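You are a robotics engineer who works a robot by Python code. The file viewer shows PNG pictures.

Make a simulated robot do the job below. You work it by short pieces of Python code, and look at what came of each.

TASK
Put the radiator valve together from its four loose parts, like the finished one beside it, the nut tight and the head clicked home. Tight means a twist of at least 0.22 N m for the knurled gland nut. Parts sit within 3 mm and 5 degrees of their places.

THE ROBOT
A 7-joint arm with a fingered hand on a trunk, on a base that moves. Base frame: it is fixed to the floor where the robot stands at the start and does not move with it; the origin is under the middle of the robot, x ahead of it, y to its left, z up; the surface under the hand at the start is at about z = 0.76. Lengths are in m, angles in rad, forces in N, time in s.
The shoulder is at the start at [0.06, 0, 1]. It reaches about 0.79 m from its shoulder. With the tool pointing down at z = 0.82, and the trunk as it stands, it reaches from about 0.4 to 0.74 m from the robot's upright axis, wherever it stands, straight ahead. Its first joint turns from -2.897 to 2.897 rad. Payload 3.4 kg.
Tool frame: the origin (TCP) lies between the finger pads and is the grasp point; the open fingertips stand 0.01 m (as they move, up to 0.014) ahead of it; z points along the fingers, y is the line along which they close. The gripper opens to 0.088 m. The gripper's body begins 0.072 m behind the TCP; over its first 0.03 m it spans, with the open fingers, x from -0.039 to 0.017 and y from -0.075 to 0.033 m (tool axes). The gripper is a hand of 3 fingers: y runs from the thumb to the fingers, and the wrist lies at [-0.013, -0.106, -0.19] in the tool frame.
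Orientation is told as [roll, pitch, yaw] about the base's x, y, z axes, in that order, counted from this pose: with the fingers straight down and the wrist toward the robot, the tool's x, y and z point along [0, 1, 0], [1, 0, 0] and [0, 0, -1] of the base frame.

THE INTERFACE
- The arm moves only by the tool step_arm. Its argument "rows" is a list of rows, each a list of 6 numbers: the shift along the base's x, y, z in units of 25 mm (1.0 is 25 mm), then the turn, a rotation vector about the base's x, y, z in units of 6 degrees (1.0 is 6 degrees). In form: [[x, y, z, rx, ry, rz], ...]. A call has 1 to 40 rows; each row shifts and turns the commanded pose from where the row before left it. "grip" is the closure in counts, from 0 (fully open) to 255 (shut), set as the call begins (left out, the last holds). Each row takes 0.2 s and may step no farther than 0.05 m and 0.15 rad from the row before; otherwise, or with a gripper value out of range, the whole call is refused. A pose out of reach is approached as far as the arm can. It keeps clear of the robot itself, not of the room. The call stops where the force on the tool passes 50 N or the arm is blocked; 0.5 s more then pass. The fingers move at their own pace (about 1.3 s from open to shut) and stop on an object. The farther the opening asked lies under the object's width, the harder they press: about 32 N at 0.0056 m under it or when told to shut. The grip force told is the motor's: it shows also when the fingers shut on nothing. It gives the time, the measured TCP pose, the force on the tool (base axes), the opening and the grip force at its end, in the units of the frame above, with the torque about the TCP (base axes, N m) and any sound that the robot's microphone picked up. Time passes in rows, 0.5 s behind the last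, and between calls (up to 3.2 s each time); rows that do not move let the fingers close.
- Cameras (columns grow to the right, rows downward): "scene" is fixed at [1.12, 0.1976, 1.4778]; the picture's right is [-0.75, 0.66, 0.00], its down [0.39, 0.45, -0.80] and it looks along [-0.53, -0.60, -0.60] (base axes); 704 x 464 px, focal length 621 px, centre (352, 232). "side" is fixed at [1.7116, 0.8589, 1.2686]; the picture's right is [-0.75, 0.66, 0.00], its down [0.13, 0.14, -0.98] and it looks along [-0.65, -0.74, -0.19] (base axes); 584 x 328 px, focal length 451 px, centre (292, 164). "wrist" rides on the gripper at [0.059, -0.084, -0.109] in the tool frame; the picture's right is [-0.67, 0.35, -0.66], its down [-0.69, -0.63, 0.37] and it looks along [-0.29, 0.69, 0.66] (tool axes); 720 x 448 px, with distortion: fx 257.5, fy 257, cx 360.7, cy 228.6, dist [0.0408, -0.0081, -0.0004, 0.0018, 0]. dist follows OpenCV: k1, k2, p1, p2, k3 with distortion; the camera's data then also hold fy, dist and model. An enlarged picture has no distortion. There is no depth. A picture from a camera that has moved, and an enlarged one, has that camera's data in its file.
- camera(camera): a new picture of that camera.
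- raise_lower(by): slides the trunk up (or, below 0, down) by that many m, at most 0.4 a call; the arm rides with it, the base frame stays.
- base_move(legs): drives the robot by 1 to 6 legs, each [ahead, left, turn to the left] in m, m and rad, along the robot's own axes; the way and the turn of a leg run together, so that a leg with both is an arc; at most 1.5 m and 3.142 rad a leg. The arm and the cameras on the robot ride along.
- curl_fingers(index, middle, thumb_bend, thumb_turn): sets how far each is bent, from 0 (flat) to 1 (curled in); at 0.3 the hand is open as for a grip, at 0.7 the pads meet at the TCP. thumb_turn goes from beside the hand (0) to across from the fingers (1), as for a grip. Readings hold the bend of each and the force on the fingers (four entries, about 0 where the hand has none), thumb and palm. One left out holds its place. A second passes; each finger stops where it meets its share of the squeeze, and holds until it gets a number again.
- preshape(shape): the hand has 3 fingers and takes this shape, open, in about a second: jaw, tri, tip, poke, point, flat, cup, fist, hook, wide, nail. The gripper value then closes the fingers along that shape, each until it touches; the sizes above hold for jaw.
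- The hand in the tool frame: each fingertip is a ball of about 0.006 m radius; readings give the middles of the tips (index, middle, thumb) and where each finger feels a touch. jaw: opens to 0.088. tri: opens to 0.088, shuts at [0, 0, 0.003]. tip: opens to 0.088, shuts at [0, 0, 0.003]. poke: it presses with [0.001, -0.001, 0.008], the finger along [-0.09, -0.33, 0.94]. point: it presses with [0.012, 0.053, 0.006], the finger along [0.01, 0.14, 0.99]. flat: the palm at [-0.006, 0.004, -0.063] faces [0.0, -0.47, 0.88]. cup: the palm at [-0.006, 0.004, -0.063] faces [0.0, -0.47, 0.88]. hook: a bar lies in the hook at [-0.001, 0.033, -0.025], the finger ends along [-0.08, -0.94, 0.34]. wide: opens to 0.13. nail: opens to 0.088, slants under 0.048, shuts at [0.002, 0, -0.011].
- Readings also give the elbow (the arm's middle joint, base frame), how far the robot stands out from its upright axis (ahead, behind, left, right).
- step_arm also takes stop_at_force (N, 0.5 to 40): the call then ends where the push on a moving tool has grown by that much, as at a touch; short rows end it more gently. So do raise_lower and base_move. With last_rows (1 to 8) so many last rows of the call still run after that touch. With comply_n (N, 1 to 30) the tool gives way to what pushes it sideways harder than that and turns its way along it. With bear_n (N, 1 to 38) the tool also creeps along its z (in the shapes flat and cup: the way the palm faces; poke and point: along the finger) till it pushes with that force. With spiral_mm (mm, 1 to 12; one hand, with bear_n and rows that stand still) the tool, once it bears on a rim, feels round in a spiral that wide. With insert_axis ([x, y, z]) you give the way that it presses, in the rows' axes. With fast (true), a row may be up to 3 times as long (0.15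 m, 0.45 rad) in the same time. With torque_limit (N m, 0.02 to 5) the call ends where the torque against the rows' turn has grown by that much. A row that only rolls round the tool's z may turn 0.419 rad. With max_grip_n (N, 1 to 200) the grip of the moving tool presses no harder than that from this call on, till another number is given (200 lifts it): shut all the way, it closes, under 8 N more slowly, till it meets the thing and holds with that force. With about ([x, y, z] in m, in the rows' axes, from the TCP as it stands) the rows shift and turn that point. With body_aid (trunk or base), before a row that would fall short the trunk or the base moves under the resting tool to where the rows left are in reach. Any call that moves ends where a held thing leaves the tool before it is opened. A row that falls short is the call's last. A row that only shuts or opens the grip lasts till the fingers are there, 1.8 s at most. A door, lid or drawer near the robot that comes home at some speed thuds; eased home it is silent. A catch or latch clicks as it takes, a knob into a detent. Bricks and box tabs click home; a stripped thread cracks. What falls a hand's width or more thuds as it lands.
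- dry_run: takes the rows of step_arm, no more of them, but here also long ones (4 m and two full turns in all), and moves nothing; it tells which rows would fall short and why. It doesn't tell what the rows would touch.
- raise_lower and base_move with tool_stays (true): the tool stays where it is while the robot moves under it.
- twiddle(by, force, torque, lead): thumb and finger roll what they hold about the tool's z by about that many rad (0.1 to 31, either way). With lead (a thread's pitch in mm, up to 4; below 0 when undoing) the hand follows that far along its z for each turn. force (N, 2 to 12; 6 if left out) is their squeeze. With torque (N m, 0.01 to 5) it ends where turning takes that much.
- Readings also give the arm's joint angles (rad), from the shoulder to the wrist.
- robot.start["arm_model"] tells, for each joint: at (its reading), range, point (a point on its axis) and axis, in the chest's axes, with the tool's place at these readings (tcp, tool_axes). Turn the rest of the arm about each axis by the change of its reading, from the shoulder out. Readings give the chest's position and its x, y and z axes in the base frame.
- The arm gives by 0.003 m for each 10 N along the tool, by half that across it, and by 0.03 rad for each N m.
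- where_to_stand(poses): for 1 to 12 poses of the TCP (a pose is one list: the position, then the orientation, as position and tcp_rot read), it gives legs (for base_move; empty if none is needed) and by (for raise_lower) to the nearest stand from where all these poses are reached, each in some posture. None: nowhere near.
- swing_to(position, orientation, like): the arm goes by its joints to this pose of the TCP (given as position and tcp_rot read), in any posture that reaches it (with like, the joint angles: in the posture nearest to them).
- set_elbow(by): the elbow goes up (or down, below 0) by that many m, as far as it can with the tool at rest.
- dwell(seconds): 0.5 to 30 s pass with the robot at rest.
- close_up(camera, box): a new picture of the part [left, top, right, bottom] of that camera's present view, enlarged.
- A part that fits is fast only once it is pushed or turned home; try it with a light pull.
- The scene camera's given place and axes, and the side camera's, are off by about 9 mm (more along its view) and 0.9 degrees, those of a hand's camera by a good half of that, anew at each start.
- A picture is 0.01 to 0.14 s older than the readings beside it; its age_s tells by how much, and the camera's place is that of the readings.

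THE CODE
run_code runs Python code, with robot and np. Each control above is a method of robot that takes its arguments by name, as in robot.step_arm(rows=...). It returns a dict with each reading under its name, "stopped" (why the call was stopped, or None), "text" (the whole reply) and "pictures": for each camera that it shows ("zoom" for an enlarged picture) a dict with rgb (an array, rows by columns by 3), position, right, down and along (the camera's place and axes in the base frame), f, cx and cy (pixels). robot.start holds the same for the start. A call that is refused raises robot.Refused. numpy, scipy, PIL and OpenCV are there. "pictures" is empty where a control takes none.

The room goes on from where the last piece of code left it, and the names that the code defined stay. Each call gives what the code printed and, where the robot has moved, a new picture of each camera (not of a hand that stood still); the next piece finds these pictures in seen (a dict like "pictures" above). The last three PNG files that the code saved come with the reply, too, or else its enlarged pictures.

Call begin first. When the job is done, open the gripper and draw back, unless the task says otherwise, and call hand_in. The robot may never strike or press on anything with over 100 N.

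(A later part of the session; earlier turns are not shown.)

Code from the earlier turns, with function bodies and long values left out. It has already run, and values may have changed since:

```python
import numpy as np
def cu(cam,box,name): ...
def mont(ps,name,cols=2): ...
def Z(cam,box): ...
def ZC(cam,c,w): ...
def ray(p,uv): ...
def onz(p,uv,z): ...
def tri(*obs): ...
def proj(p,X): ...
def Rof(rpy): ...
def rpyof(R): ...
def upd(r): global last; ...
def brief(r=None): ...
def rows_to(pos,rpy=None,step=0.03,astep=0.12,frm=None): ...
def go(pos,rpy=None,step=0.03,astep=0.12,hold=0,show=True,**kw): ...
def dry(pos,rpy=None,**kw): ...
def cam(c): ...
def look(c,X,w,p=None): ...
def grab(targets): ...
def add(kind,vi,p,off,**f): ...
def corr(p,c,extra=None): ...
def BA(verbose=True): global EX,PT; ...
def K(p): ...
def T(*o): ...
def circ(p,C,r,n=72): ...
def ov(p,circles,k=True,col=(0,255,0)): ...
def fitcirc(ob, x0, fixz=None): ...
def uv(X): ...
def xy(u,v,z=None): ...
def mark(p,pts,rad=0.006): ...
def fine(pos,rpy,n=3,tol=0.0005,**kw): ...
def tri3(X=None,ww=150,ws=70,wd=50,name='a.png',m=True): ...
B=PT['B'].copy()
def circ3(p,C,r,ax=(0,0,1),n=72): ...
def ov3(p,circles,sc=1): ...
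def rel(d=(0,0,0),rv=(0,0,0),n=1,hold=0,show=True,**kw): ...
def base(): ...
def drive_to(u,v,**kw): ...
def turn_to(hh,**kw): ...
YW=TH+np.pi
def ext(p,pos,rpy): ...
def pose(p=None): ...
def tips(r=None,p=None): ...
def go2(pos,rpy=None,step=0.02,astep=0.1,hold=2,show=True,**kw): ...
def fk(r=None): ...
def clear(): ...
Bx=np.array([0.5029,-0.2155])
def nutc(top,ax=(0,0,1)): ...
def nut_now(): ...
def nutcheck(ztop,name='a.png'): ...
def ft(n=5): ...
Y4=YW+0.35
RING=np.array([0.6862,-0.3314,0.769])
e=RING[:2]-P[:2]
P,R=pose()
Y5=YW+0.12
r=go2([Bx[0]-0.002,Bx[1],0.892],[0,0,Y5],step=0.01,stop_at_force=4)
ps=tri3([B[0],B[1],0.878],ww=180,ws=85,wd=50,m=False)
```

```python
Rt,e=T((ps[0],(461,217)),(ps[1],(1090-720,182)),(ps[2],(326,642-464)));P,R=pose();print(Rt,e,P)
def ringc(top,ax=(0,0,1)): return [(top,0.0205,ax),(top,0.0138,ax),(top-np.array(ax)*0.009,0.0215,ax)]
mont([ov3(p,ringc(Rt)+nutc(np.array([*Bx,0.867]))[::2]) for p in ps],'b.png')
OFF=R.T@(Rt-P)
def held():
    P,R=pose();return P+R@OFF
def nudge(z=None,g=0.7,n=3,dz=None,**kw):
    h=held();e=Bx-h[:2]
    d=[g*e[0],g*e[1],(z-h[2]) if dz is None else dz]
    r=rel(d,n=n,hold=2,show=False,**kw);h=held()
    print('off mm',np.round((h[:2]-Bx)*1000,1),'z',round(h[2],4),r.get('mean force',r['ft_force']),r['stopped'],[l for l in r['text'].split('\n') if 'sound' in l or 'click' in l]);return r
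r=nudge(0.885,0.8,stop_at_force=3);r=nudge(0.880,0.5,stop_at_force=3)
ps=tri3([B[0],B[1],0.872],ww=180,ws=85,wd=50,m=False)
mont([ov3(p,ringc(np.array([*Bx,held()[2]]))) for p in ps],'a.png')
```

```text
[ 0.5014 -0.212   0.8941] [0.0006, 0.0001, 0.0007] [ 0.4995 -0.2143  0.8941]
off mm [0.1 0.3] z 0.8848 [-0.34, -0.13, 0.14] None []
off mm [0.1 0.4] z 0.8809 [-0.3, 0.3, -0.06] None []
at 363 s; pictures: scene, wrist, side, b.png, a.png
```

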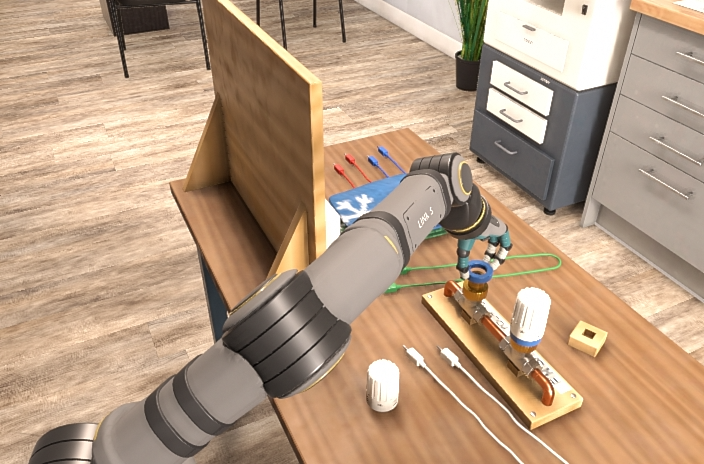

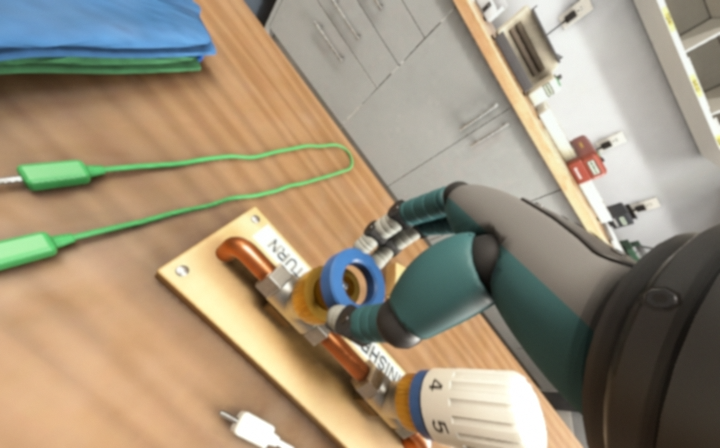

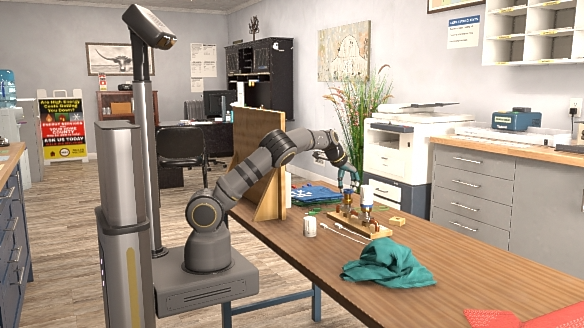

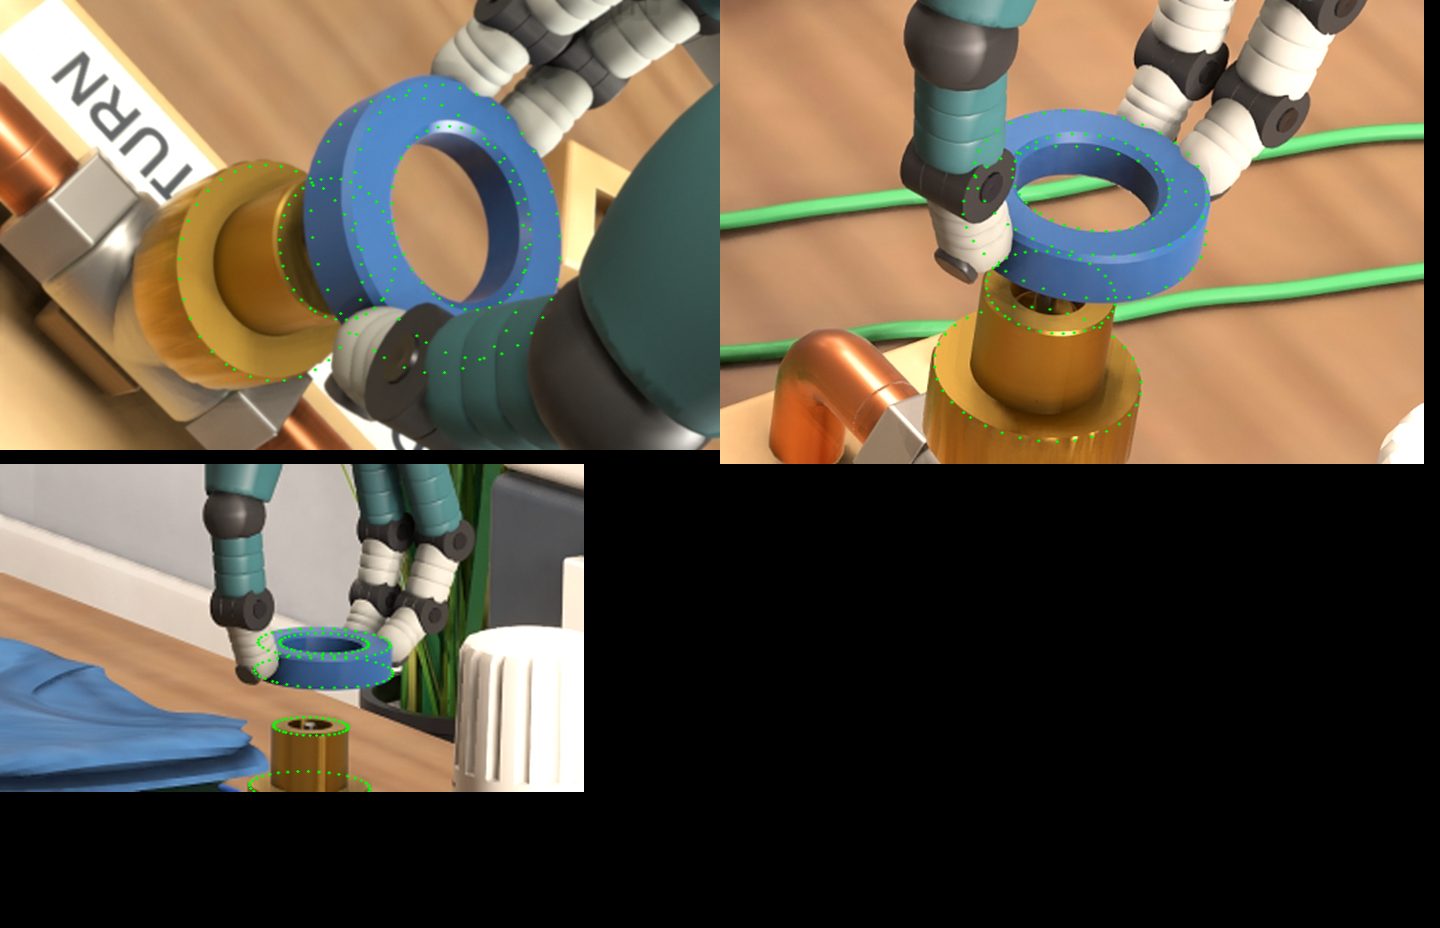

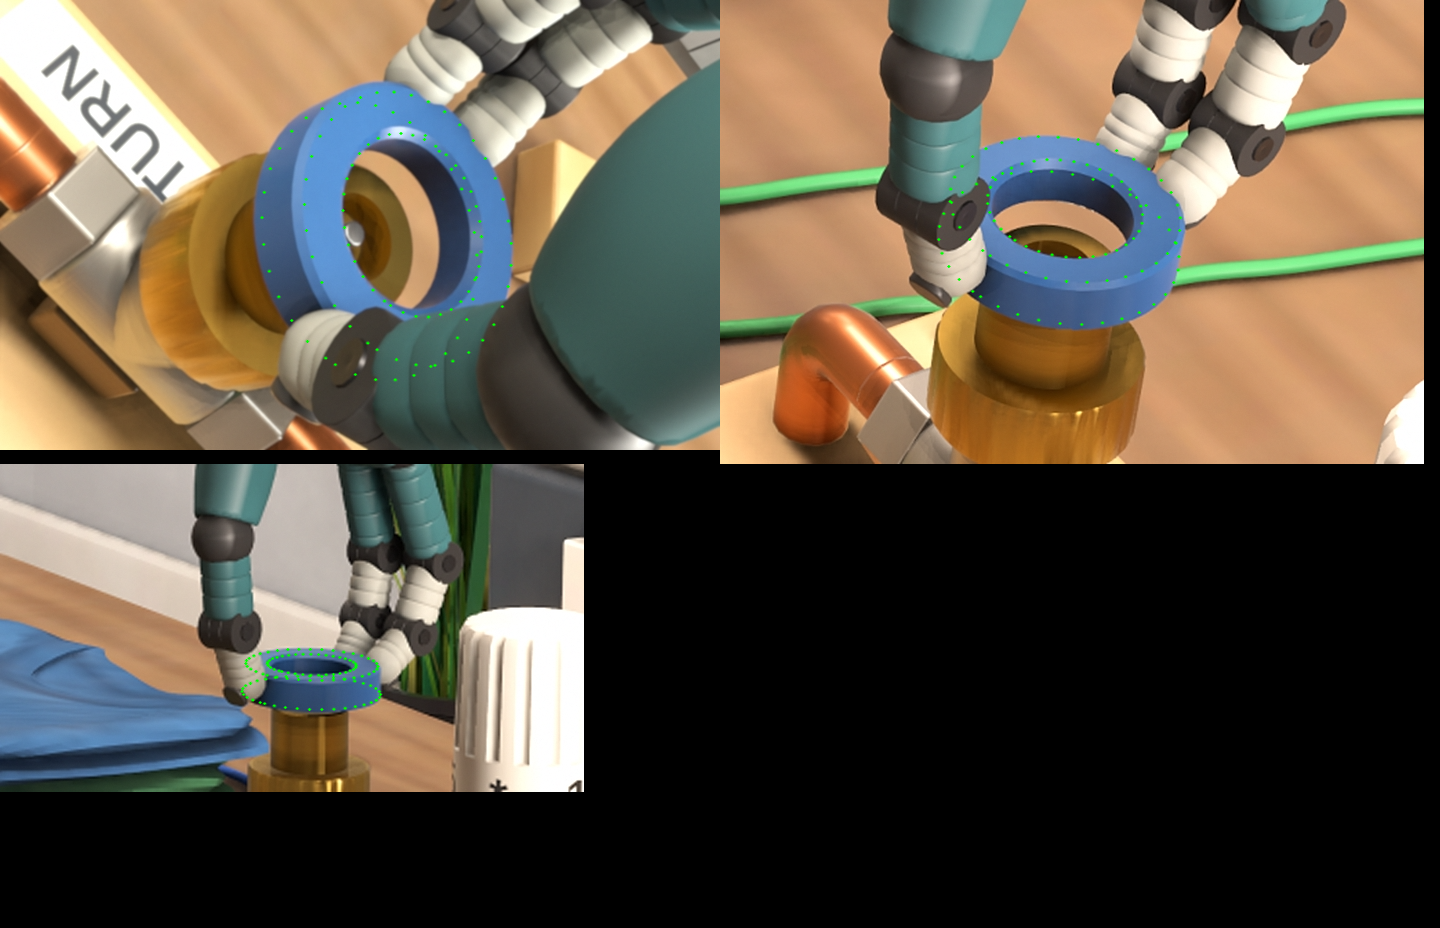

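```python
for i in range(8):
    r=nudge(dz=-0.0035,g=0.2,n=3,stop_at_force=2.5)
    if r['stopped'] or r['mean force'][2]>1.5: break
ps=tri3([B[0],B[1],0.858],ww=180,ws=85,wd=50,m=False)
mont([ov3(p,ringc(np.array([*Bx,0.8575]))) for p in ps],'a.png');print(r['text'])
```

```text
off mm [0.2 0.8] z 0.877 [-0.36, -0.22, 0.25] None []
off mm [-0.3  1.1] z 0.8717 [0.26, 0.08, -0.06] None []
off mm [0.8 0.5] z 0.8704 [-0.13, -0.01, -0.26] None []
off mm [0.5 0.3] z 0.8647 [0.09, -0.13, -0.02] None []
off mm [0.8 0.3] z 0.8634 [-0.22, -0.09, -0.18] None []
off mm [0.7 1. ] z 0.86 [0.55, -0.3, 0.29] None []
off mm [ 0.3 -0.2] z 0.8584 [0.2, 0.3, 1.4] stopped in row 4: the force on the tool changed by as much as was asked; the commanded pose now lies on the row's line, as far along as the tool got []
t: 371.7
position: [0.5013, -0.2169, 0.8573]
tcp_rot: [-0.003, 0.001, 3.007]
ft_force: [0.2, 0.3, 1.4]
wrist_torque: [-0.01, 0.03, -0.03]
gripper_width: 0.035
gripper_force: 7.9
shape: tri
bend: [0.55, 0.55, 0.54, 1.0]
finger forces: [3.3, 5.0, 0.1, 0.0, 7.8, 0.0]
fingertips: [[0.007, 0.0221, 0.0038], [-0.008, 0.0208, 0.0029], [0.0009, -0.0252, 0.0018]]
touch: [[0.0065, 0.0177, 0.0039], [-0.0068, 0.0188, 0.0027], [-0.0004, -0.0211, 0.0026]]
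joint angles: [-2.73, -0.876, -2.047, 1.299, -1.19, 0.88, 0.737]
elbow: [0.9016, -0.1138, 1.0747]
joints allow a turn about the tool's z of: [0.524, -1.047]
trunk travel left (down, up): [-0.395, 0.195]
robot x, y, heading: [1.1459, -0.226, 2.918]
stands out: [0.687, 0.27, 0.272, 0.279]
chest position: [1.1468, -0.2278, 0.9211]
chest axes: [[-0.9758, 0.2188, 0.0001], [-0.2188, -0.9758, -0.0005], [0.0, -0.0005, 1.0]]
stopped in row 4: the force on the tool changed by as much as was asked; the commanded pose now lies on the row's line, as far along as the tool got
at 372 s; pictures: scene, wrist, side, a.png
```

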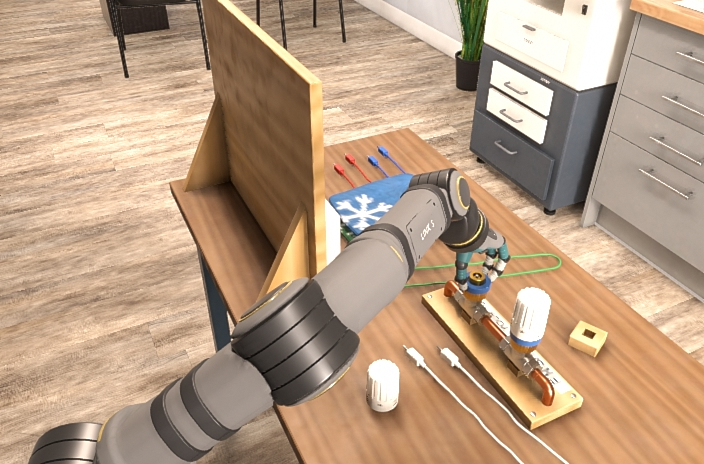

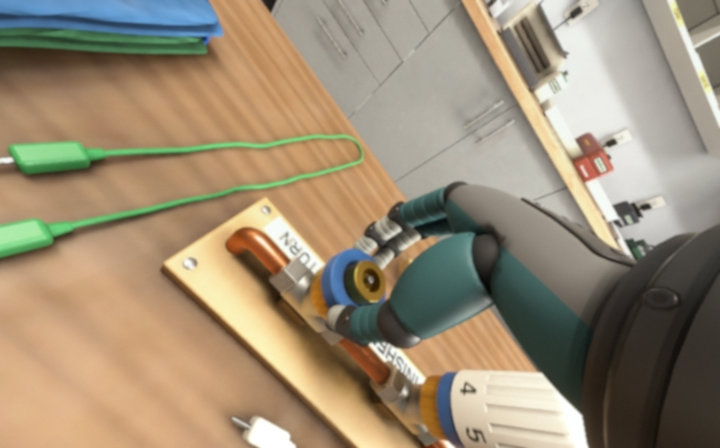

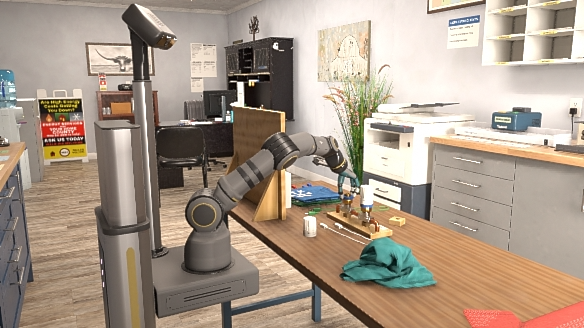

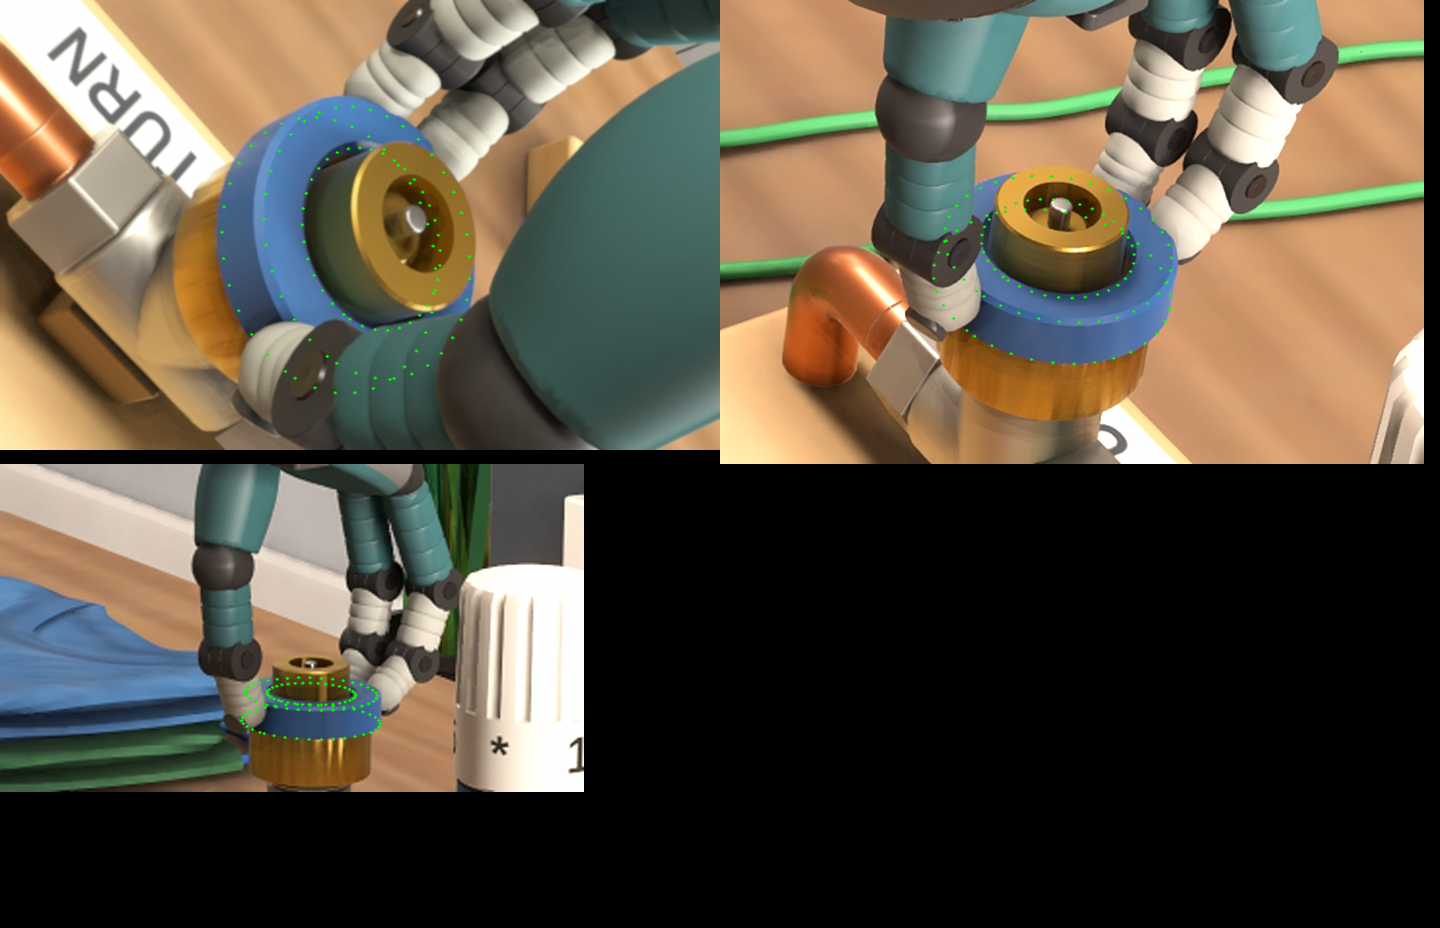

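```python
r=rel([0,0,-0.001],n=2,hold=2,stop_at_force=4,show=False);print(held(),r['ft_force'])
r=rel(n=3,grip=70,show=False)
r=rel([0,0,0.05],n=6,hold=1,show=False)
HEAD=np.array([0.7067,-0.2023,0.821])
Y6=Y5+np.radians(26)
r=go2(xy(0.63,-0.06,0.93),[0,0,Y5+0.1],step=0.015,hold=0);clear()
ring_d=look('side',[0.518,-0.16,0.86],90)
print(robot.dry_run(rows=rows_to([HEAD[0],HEAD[1],0.87],[0,0,Y6])+[[0,0,-1,0,0,0]]*3)['text'])
r=go2([HEAD[0],HEAD[1],0.88],[0,0,Y6],step=0.015,astep=0.06,stop_at_force=5);clear()
ps=tri3(HEAD+[0,0,-0.015],ww=220,ws=130,wd=70,m=False)
def headc(top,ax=(0,0,1)):
    ax=np.array(ax,float);ax/=np.linalg.norm(ax)
    return [(top,0.018,ax),(top-ax*0.004,0.0213,ax),(top-ax*0.061,0.0225,ax)]
mont([ov3(p,headc(HEAD)) for p in ps]+[ring_d],'a.png');print(r['text'])
```

```text
[ 0.5033 -0.216   0.8586] [-1.0, 0.1, 3.0]
est [ 0.5938 -0.2201  0.9283] [ 0.0028 -0.0017  3.1048] err mm [-0.3 -2.2 -1.7] F [0.3, 0.0, -0.2] stop None
elbow uv [0.9835 0.1581 1.1357] wrist uv [ 0.7304 -0.0244  1.1179] tcp [ 0.6295 -0.0601  0.9282] link-axis to stand [0.445 0.429 0.341 0.179 0.175 0.173] q [-2.246, -0.59, -1.674, 1.679, -0.958, 0.862, 0.627]
every row is in reach
fingertips at the last pose, as now bent (base frame): [[0.673, -0.221, 0.792], [0.669, -0.207, 0.793], [0.744, -0.19, 0.793]]
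est [ 0.707  -0.2009  0.8802] [ 0.0004 -0.0011 -2.8261] err mm [0.3 1.4 0.2] F [0.54, 0.12, 0.06] stop None
elbow uv [1.0588 0.2477 1.1075] wrist uv [0.8161 0.0544 1.0698] tcp [ 0.7339 -0.014   0.8801] link-axis to stand [0.446 0.48  0.453 0.265 0.236 0.189] q [-1.618, -0.819, -1.234, 2.187, -0.937, 0.738, 0.26]
t: 383.5
position: [0.707, -0.1991, 0.8809]
tcp_rot: [0.001, -0.002, -2.826]
ft_force: [0.3, -0.3, 0.7]
mean force: [0.54, 0.12, 0.06]
wrist_torque: [-0.02, -0.02, 0.0]
gripper_width: 0.0652
gripper_force: 0.1
shape: tri
bend: [0.4, 0.41, 0.41, 0.99]
finger forces: [0.0, 0.0, 0.1, 0.0, 0.1, 0.0]
fingertips: [[0.0074, 0.0387, 0.0035], [-0.0079, 0.0381, 0.0032], [0.0003, -0.0389, 0.0029]]
joint angles: [-1.618, -0.819, -1.234, 2.187, -0.937, 0.738, 0.26]
elbow: [1.0888, -0.029, 1.1058]
joints allow a turn about the tool's z of: [3.491, -2.793]
trunk travel left (down, up): [-0.395, 0.195]
robot x, y, heading: [1.1459, -0.226, 2.918]
stands out: [0.495, 0.27, 0.272, 0.279]
chest position: [1.1471, -0.2277, 0.9211]
chest axes: [[-0.9758, 0.2187, 0.0004], [-0.2187, -0.9758, -0.0003], [0.0004, -0.0003, 1.0]]
at 384 s; pictures: scene, wrist, side, a.png
```

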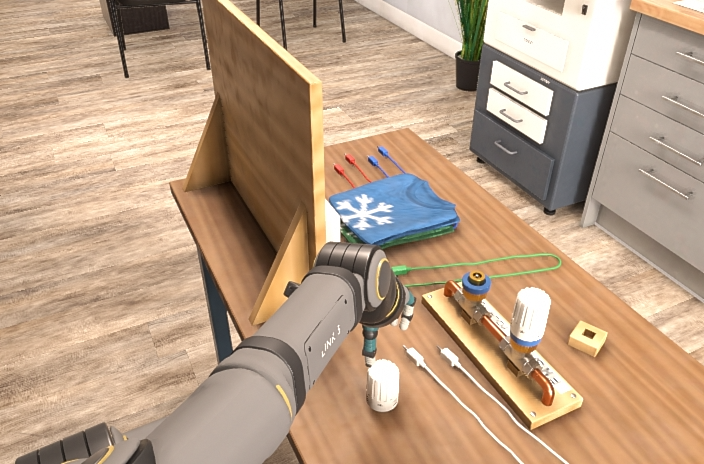

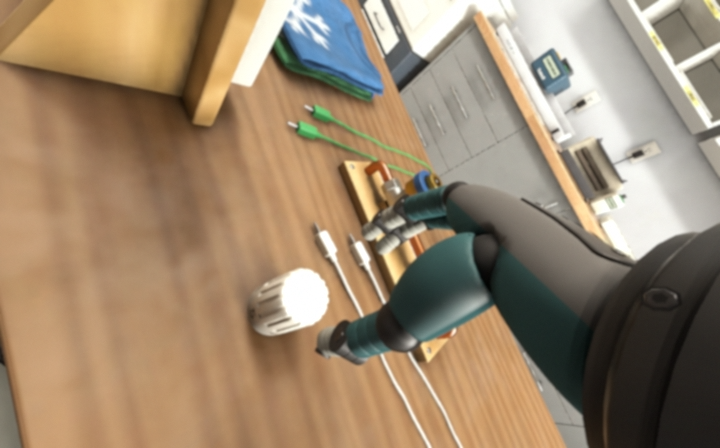

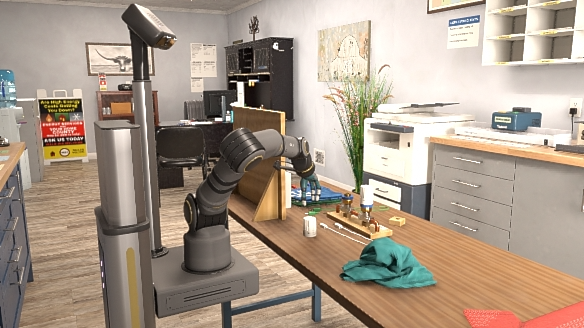

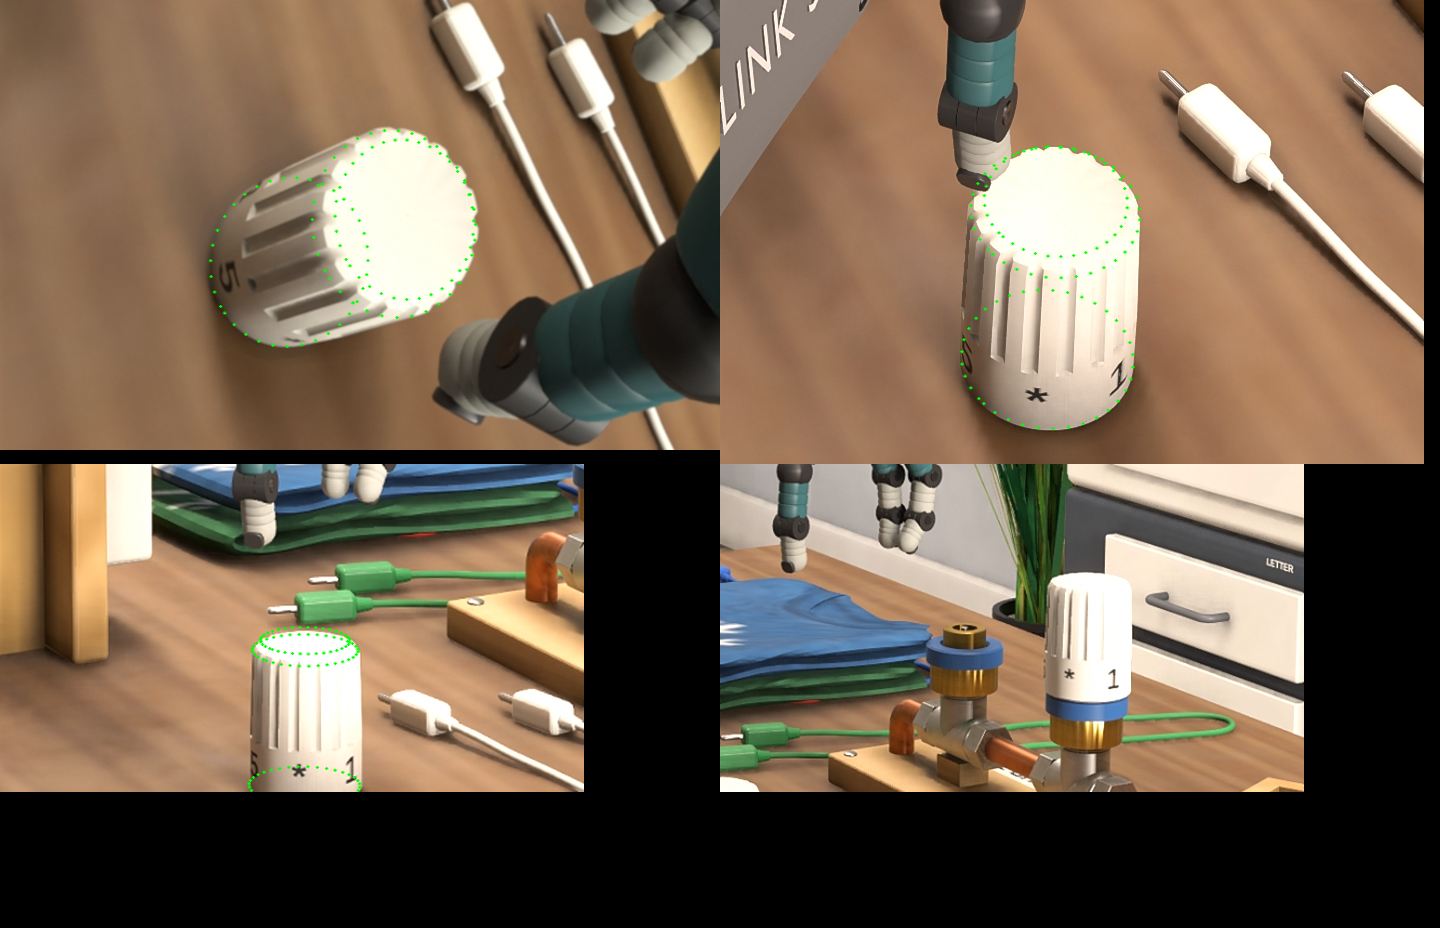

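```python
r=go2([HEAD[0]-0.001,HEAD[1]-0.0003,0.835],[0,0,Y6],step=0.01,stop_at_force=4)
P,R=pose();e=HEAD[:2]+[-0.001,-0.0003]-P[:2]
r=rel([0.5*e[0],0.5*e[1],0.797-P[2]],n=6,hold=2,stop_at_force=3,show=False);print(pose()[0],r['stopped'],r['ft_force'])
P,R=pose();e=HEAD[:2]+[-0.001,-0.0003]-P[:2]
if np.abs(e).max()>0.001: r=rel([0.6*e[0],0.6*e[1],0],hold=2,show=False);print(pose()[0])
ps=tri3(HEAD+[0,0,-0.025],ww=260,ws=130,wd=70,m=False)
mont([mark(dict(p,rgb=ov3(p,headc(HEAD))),tips()) for p in ps],'a.png')
```

```text
est [ 0.706  -0.2026  0.837 ] [-0.0009 -0.002  -2.8261] err mm [0.3 0.  2. ] F [-0.06, -0.05, -0.03] stop None
[ 0.7066 -0.2032  0.7955] None [-0.1, -0.6, -0.5]
at 388 s; pictures: scene, wrist, side, a.png
```

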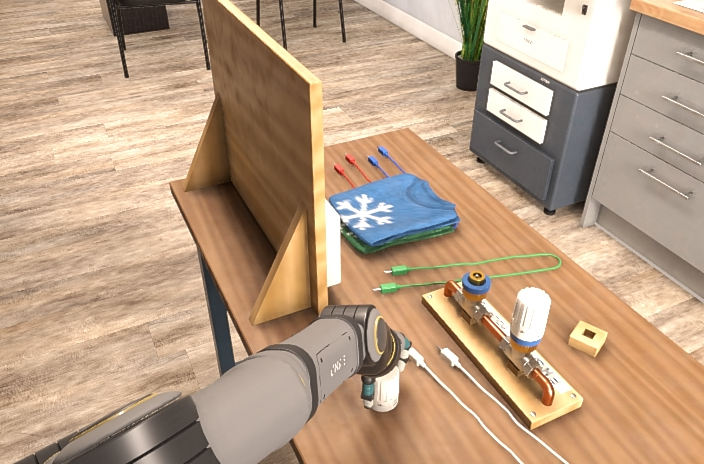

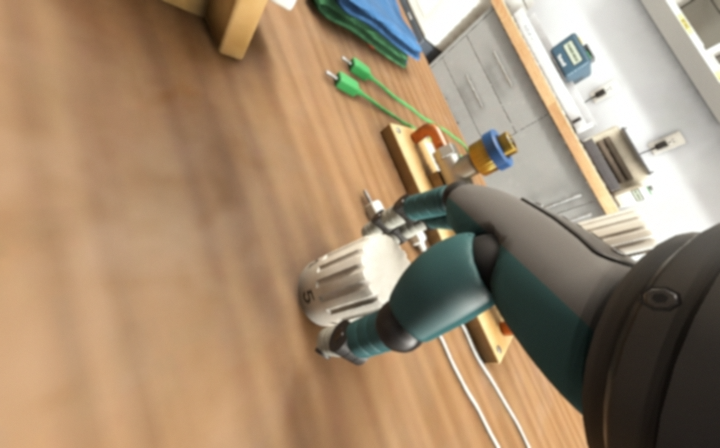

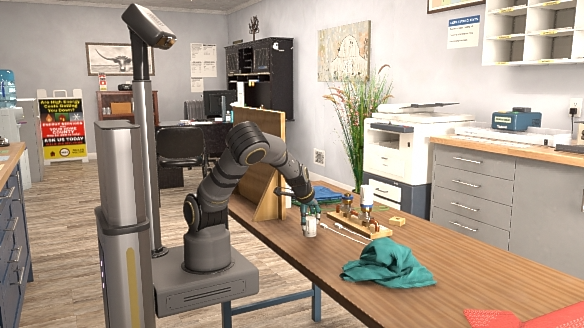

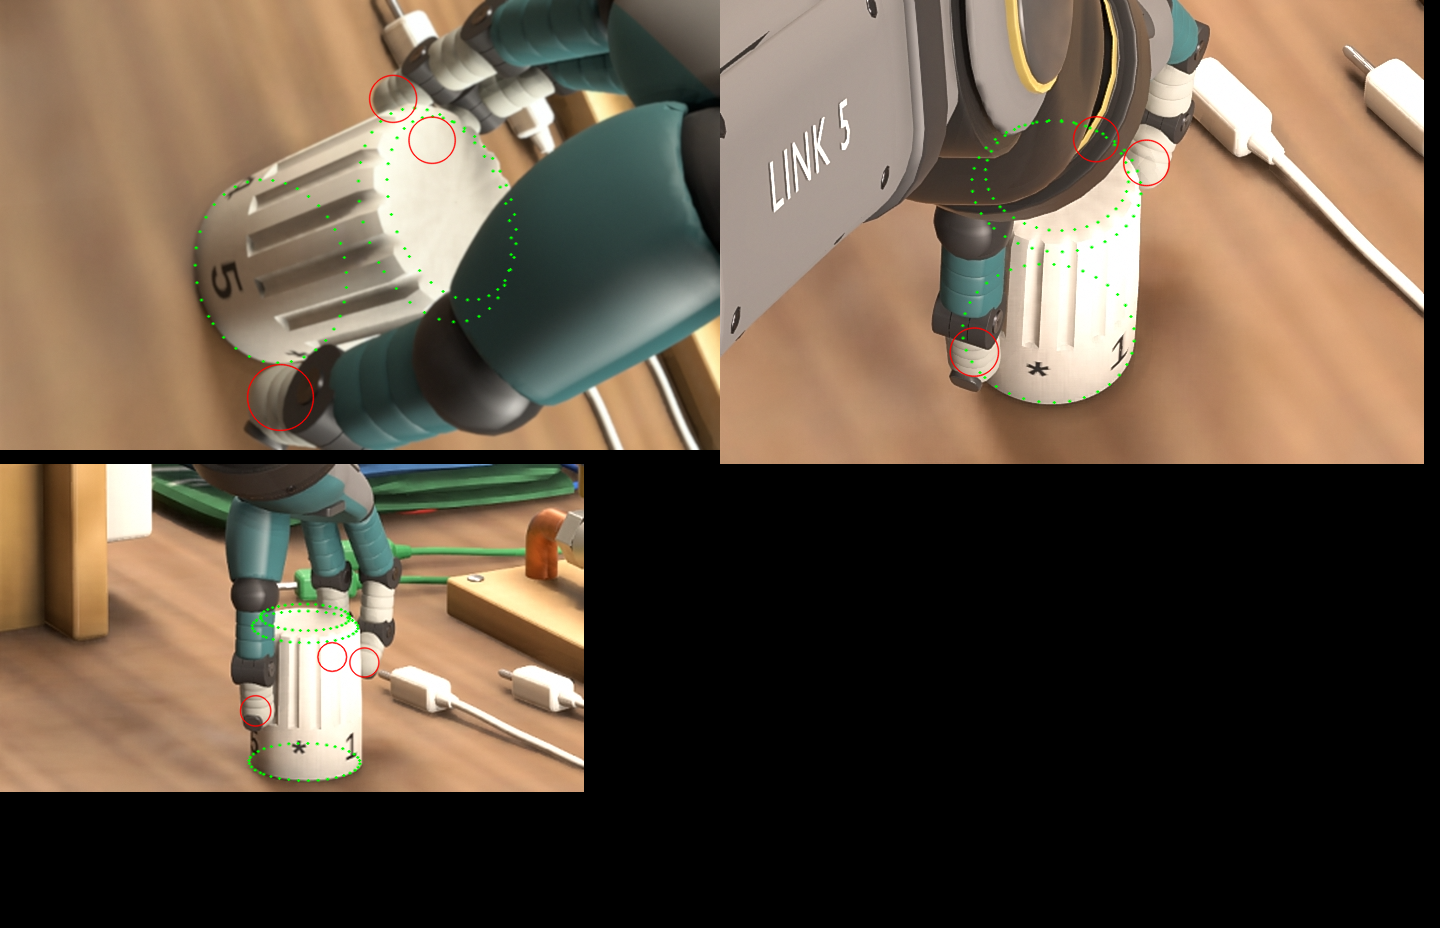

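```python
r=rel(n=5,grip=255,max_grip_n=6,show=False);print(r['finger forces'],r.get('touch'),r['mean force'])
r=rel(n=6,grip=255,max_grip_n=22,show=False);print(r['finger forces'],r.get('touch'),r['mean force'],r['gripper_width'])
Pg,Rg=pose()
r=rel([0,0,0.03],n=5,hold=2,show=False);print(r['finger forces'],r['mean force'],r['stopped'])
ps=tri3(HEAD+[0,0,0.0],ww=260,ws=130,wd=70,m=False,name='b.png')
r=go2(xy(0.72,-0.03,0.94),[0,0,Y6],step=0.015,hold=0);clear()
r=go2(xy(0.64,-0.075,0.945),[0,0,Y5+0.15],step=0.015,astep=0.05,hold=0);clear()
r=go2([Bx[0]-0.001,Bx[1]-0.001,0.925],[0,0,Y5],step=0.012,astep=0.05,stop_at_force=4);clear()
print(r['finger forces'])
ps=tri3([B[0],B[1],0.905],ww=260,ws=130,wd=75,m=False)
```

```text
[2.5, 2.4, 0.0, 0.0, 4.7, 0.0] [[0.0062, 0.0191, 0.0032], [-0.0051, 0.0195, 0.0034], [-0.0002, -0.0232, 0.0033]] [-0.04, 0.0, 0.08]
[10.9, 11.7, 0.0, 0.0, 21.5, 0.0] [[0.0058, 0.02, 0.0028], [-0.0064, 0.02, 0.0028], [0.0001, -0.0226, 0.0031]] [-0.38, -0.05, -0.02] 0.0321
[10.7, 11.9, 0.0, 0.0, 21.4, 0.1] [0.21, -0.71, -0.53] None
est [ 0.6885 -0.2108  0.9404] [-0.0049  0.0038 -2.8248] err mm [-0.4  0.9  0.4] F [0.0, -0.3, -1.4] stop None
elbow uv [1.0415 0.2365 1.1132] wrist uv [0.7999 0.0391 1.1298] tcp [ 0.7183 -0.0278  0.9393] link-axis to stand [0.447 0.474 0.436 0.247 0.22  0.176] q [-1.726, -0.796, -1.173, 1.986, -0.862, 0.915, 0.234]
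est [ 0.5979 -0.2354  0.9435] [ 0.0008  0.0017 -3.1256] err mm [-2.2 -0.5 -1.5] F [-0.5, 0.5, -1.6] stop None
elbow uv [0.9872 0.1517 1.1404] wrist uv [ 0.7357 -0.0336  1.1324] tcp [ 0.6378 -0.075   0.9424] link-axis to stand [0.445 0.426 0.336 0.169 0.162 0.158] q [-2.257, -0.56, -1.658, 1.655, -0.881, 0.876, 0.55]
est [ 0.5019 -0.2167  0.9244] [-0.002  -0.005   3.0077] err mm [-0.  -0.2 -0.6] F [-0.24, -0.1, -0.72] stop None
elbow uv [0.909  0.109  1.0904] wrist uv [ 0.6446 -0.0559  1.1137] tcp [ 0.54   -0.0807  0.9243] link-axis to stand [0.419 0.349 0.279 0.172 0.172 0.193] q [-2.747, -0.81, -2.002, 1.166, -1.077, 1.007, 0.613]
[9.7, 10.7, 0.1, 0.0, 21.0, 0.0]
at 403 s; pictures: scene, wrist, side, b.png, a.png
```

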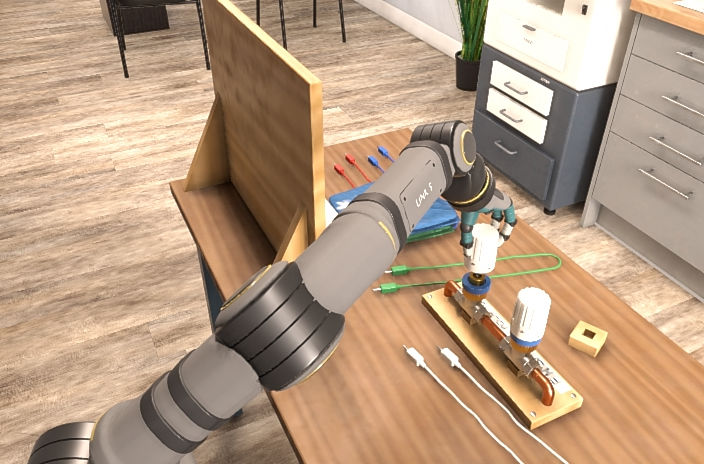

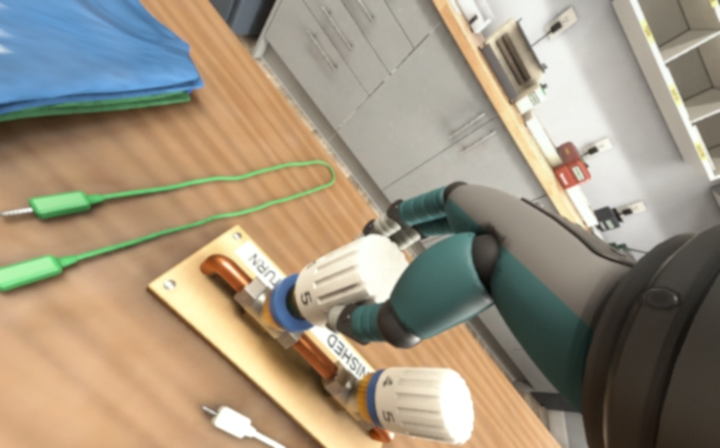

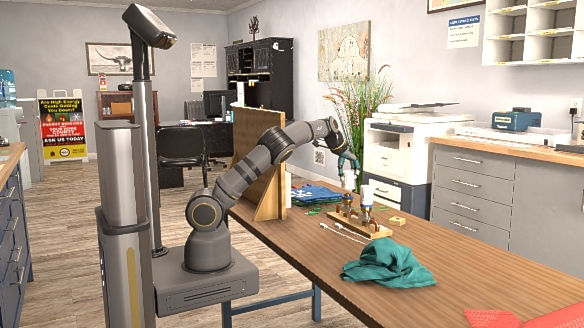

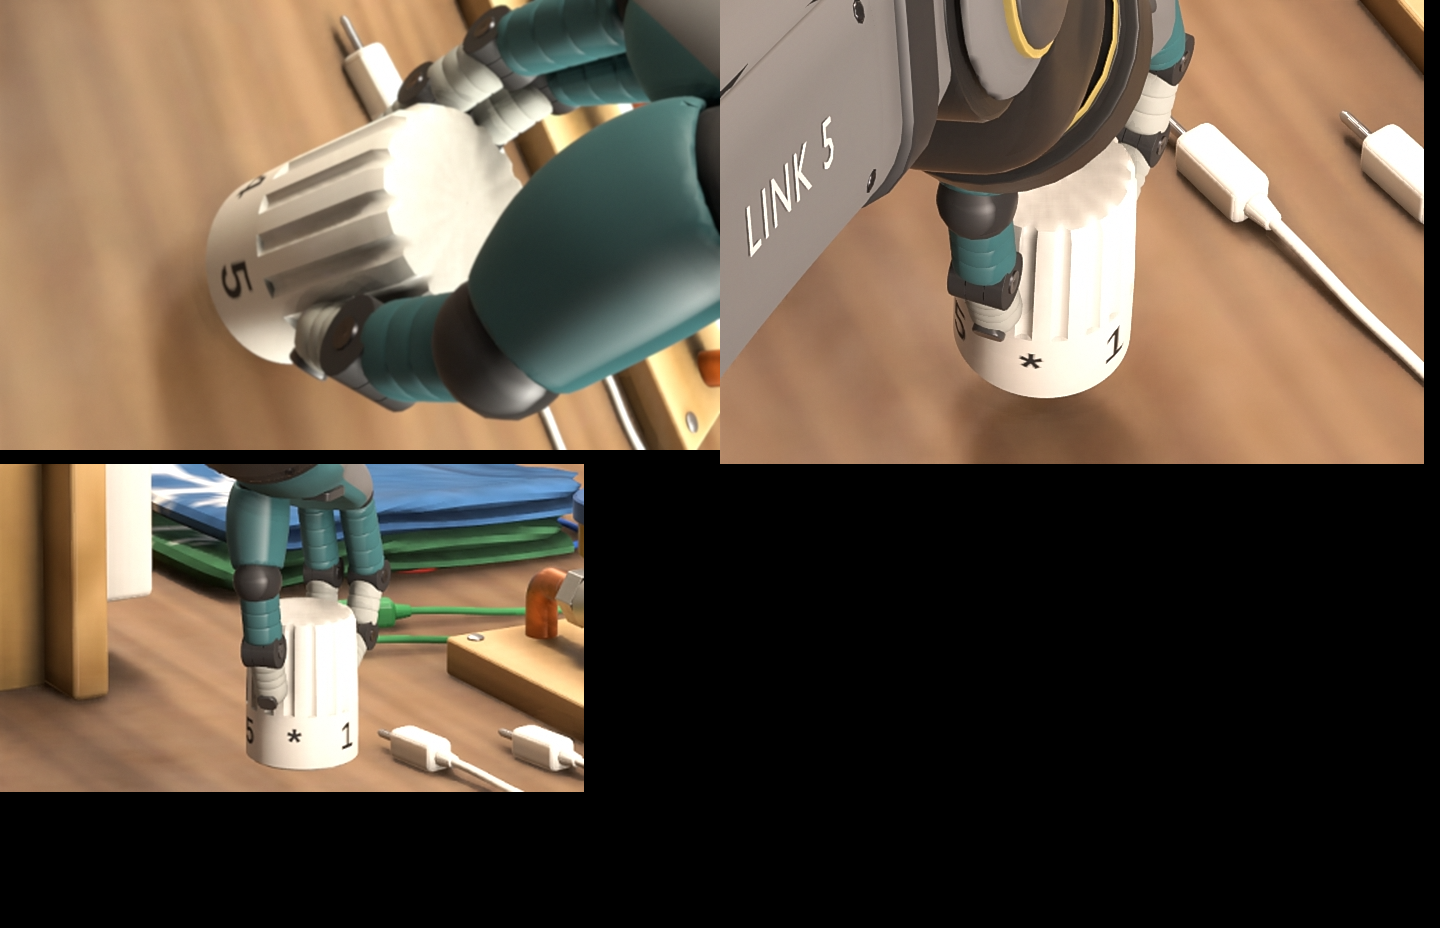

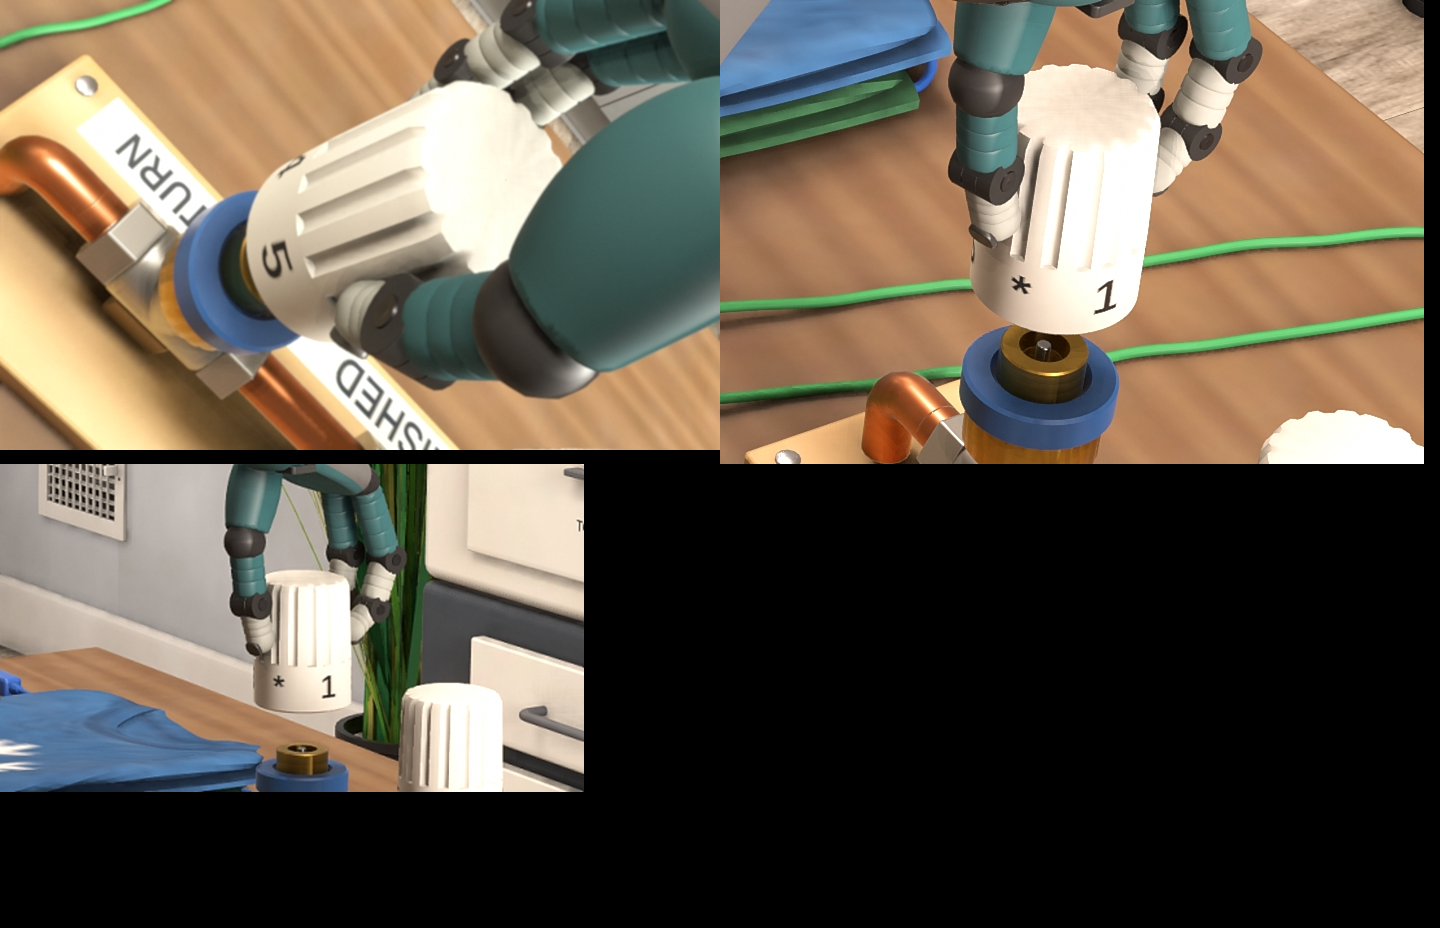

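```python
P,R=pose()
OFF=Rg.T@(HEAD-Pg); Ht=P+R@OFF; print(Ht,OFF)
mont([ov3(p,headc(Ht,R@Rg.T@[0,0,1])+ringc(np.array([*Bx,0.8575]))[:1]) for p in ps],'a.png')
print('bottom fit',fitcirc([(ps[1],[(971-720,280),(1138-720,295),(1055-720,333),(1000-720,320),(1110-720,326)]),(ps[0],[(247,235),(262,295),(300,333),(255,200)])],[.503,-.2155,.888,.0225]))
```

```text
[ 0.5025 -0.2162  0.9499] [-0.0006 -0.0004 -0.0254]
bottom fit (array([ 0.5031, -0.2169,  0.89  ,  0.023 ]), array([-0.74,  0.26, -0.63,  0.84, -0.15,  0.21,  0.17,  0.12, -0.07,
        0.  ]))
at 403 s; pictures: a.png
```

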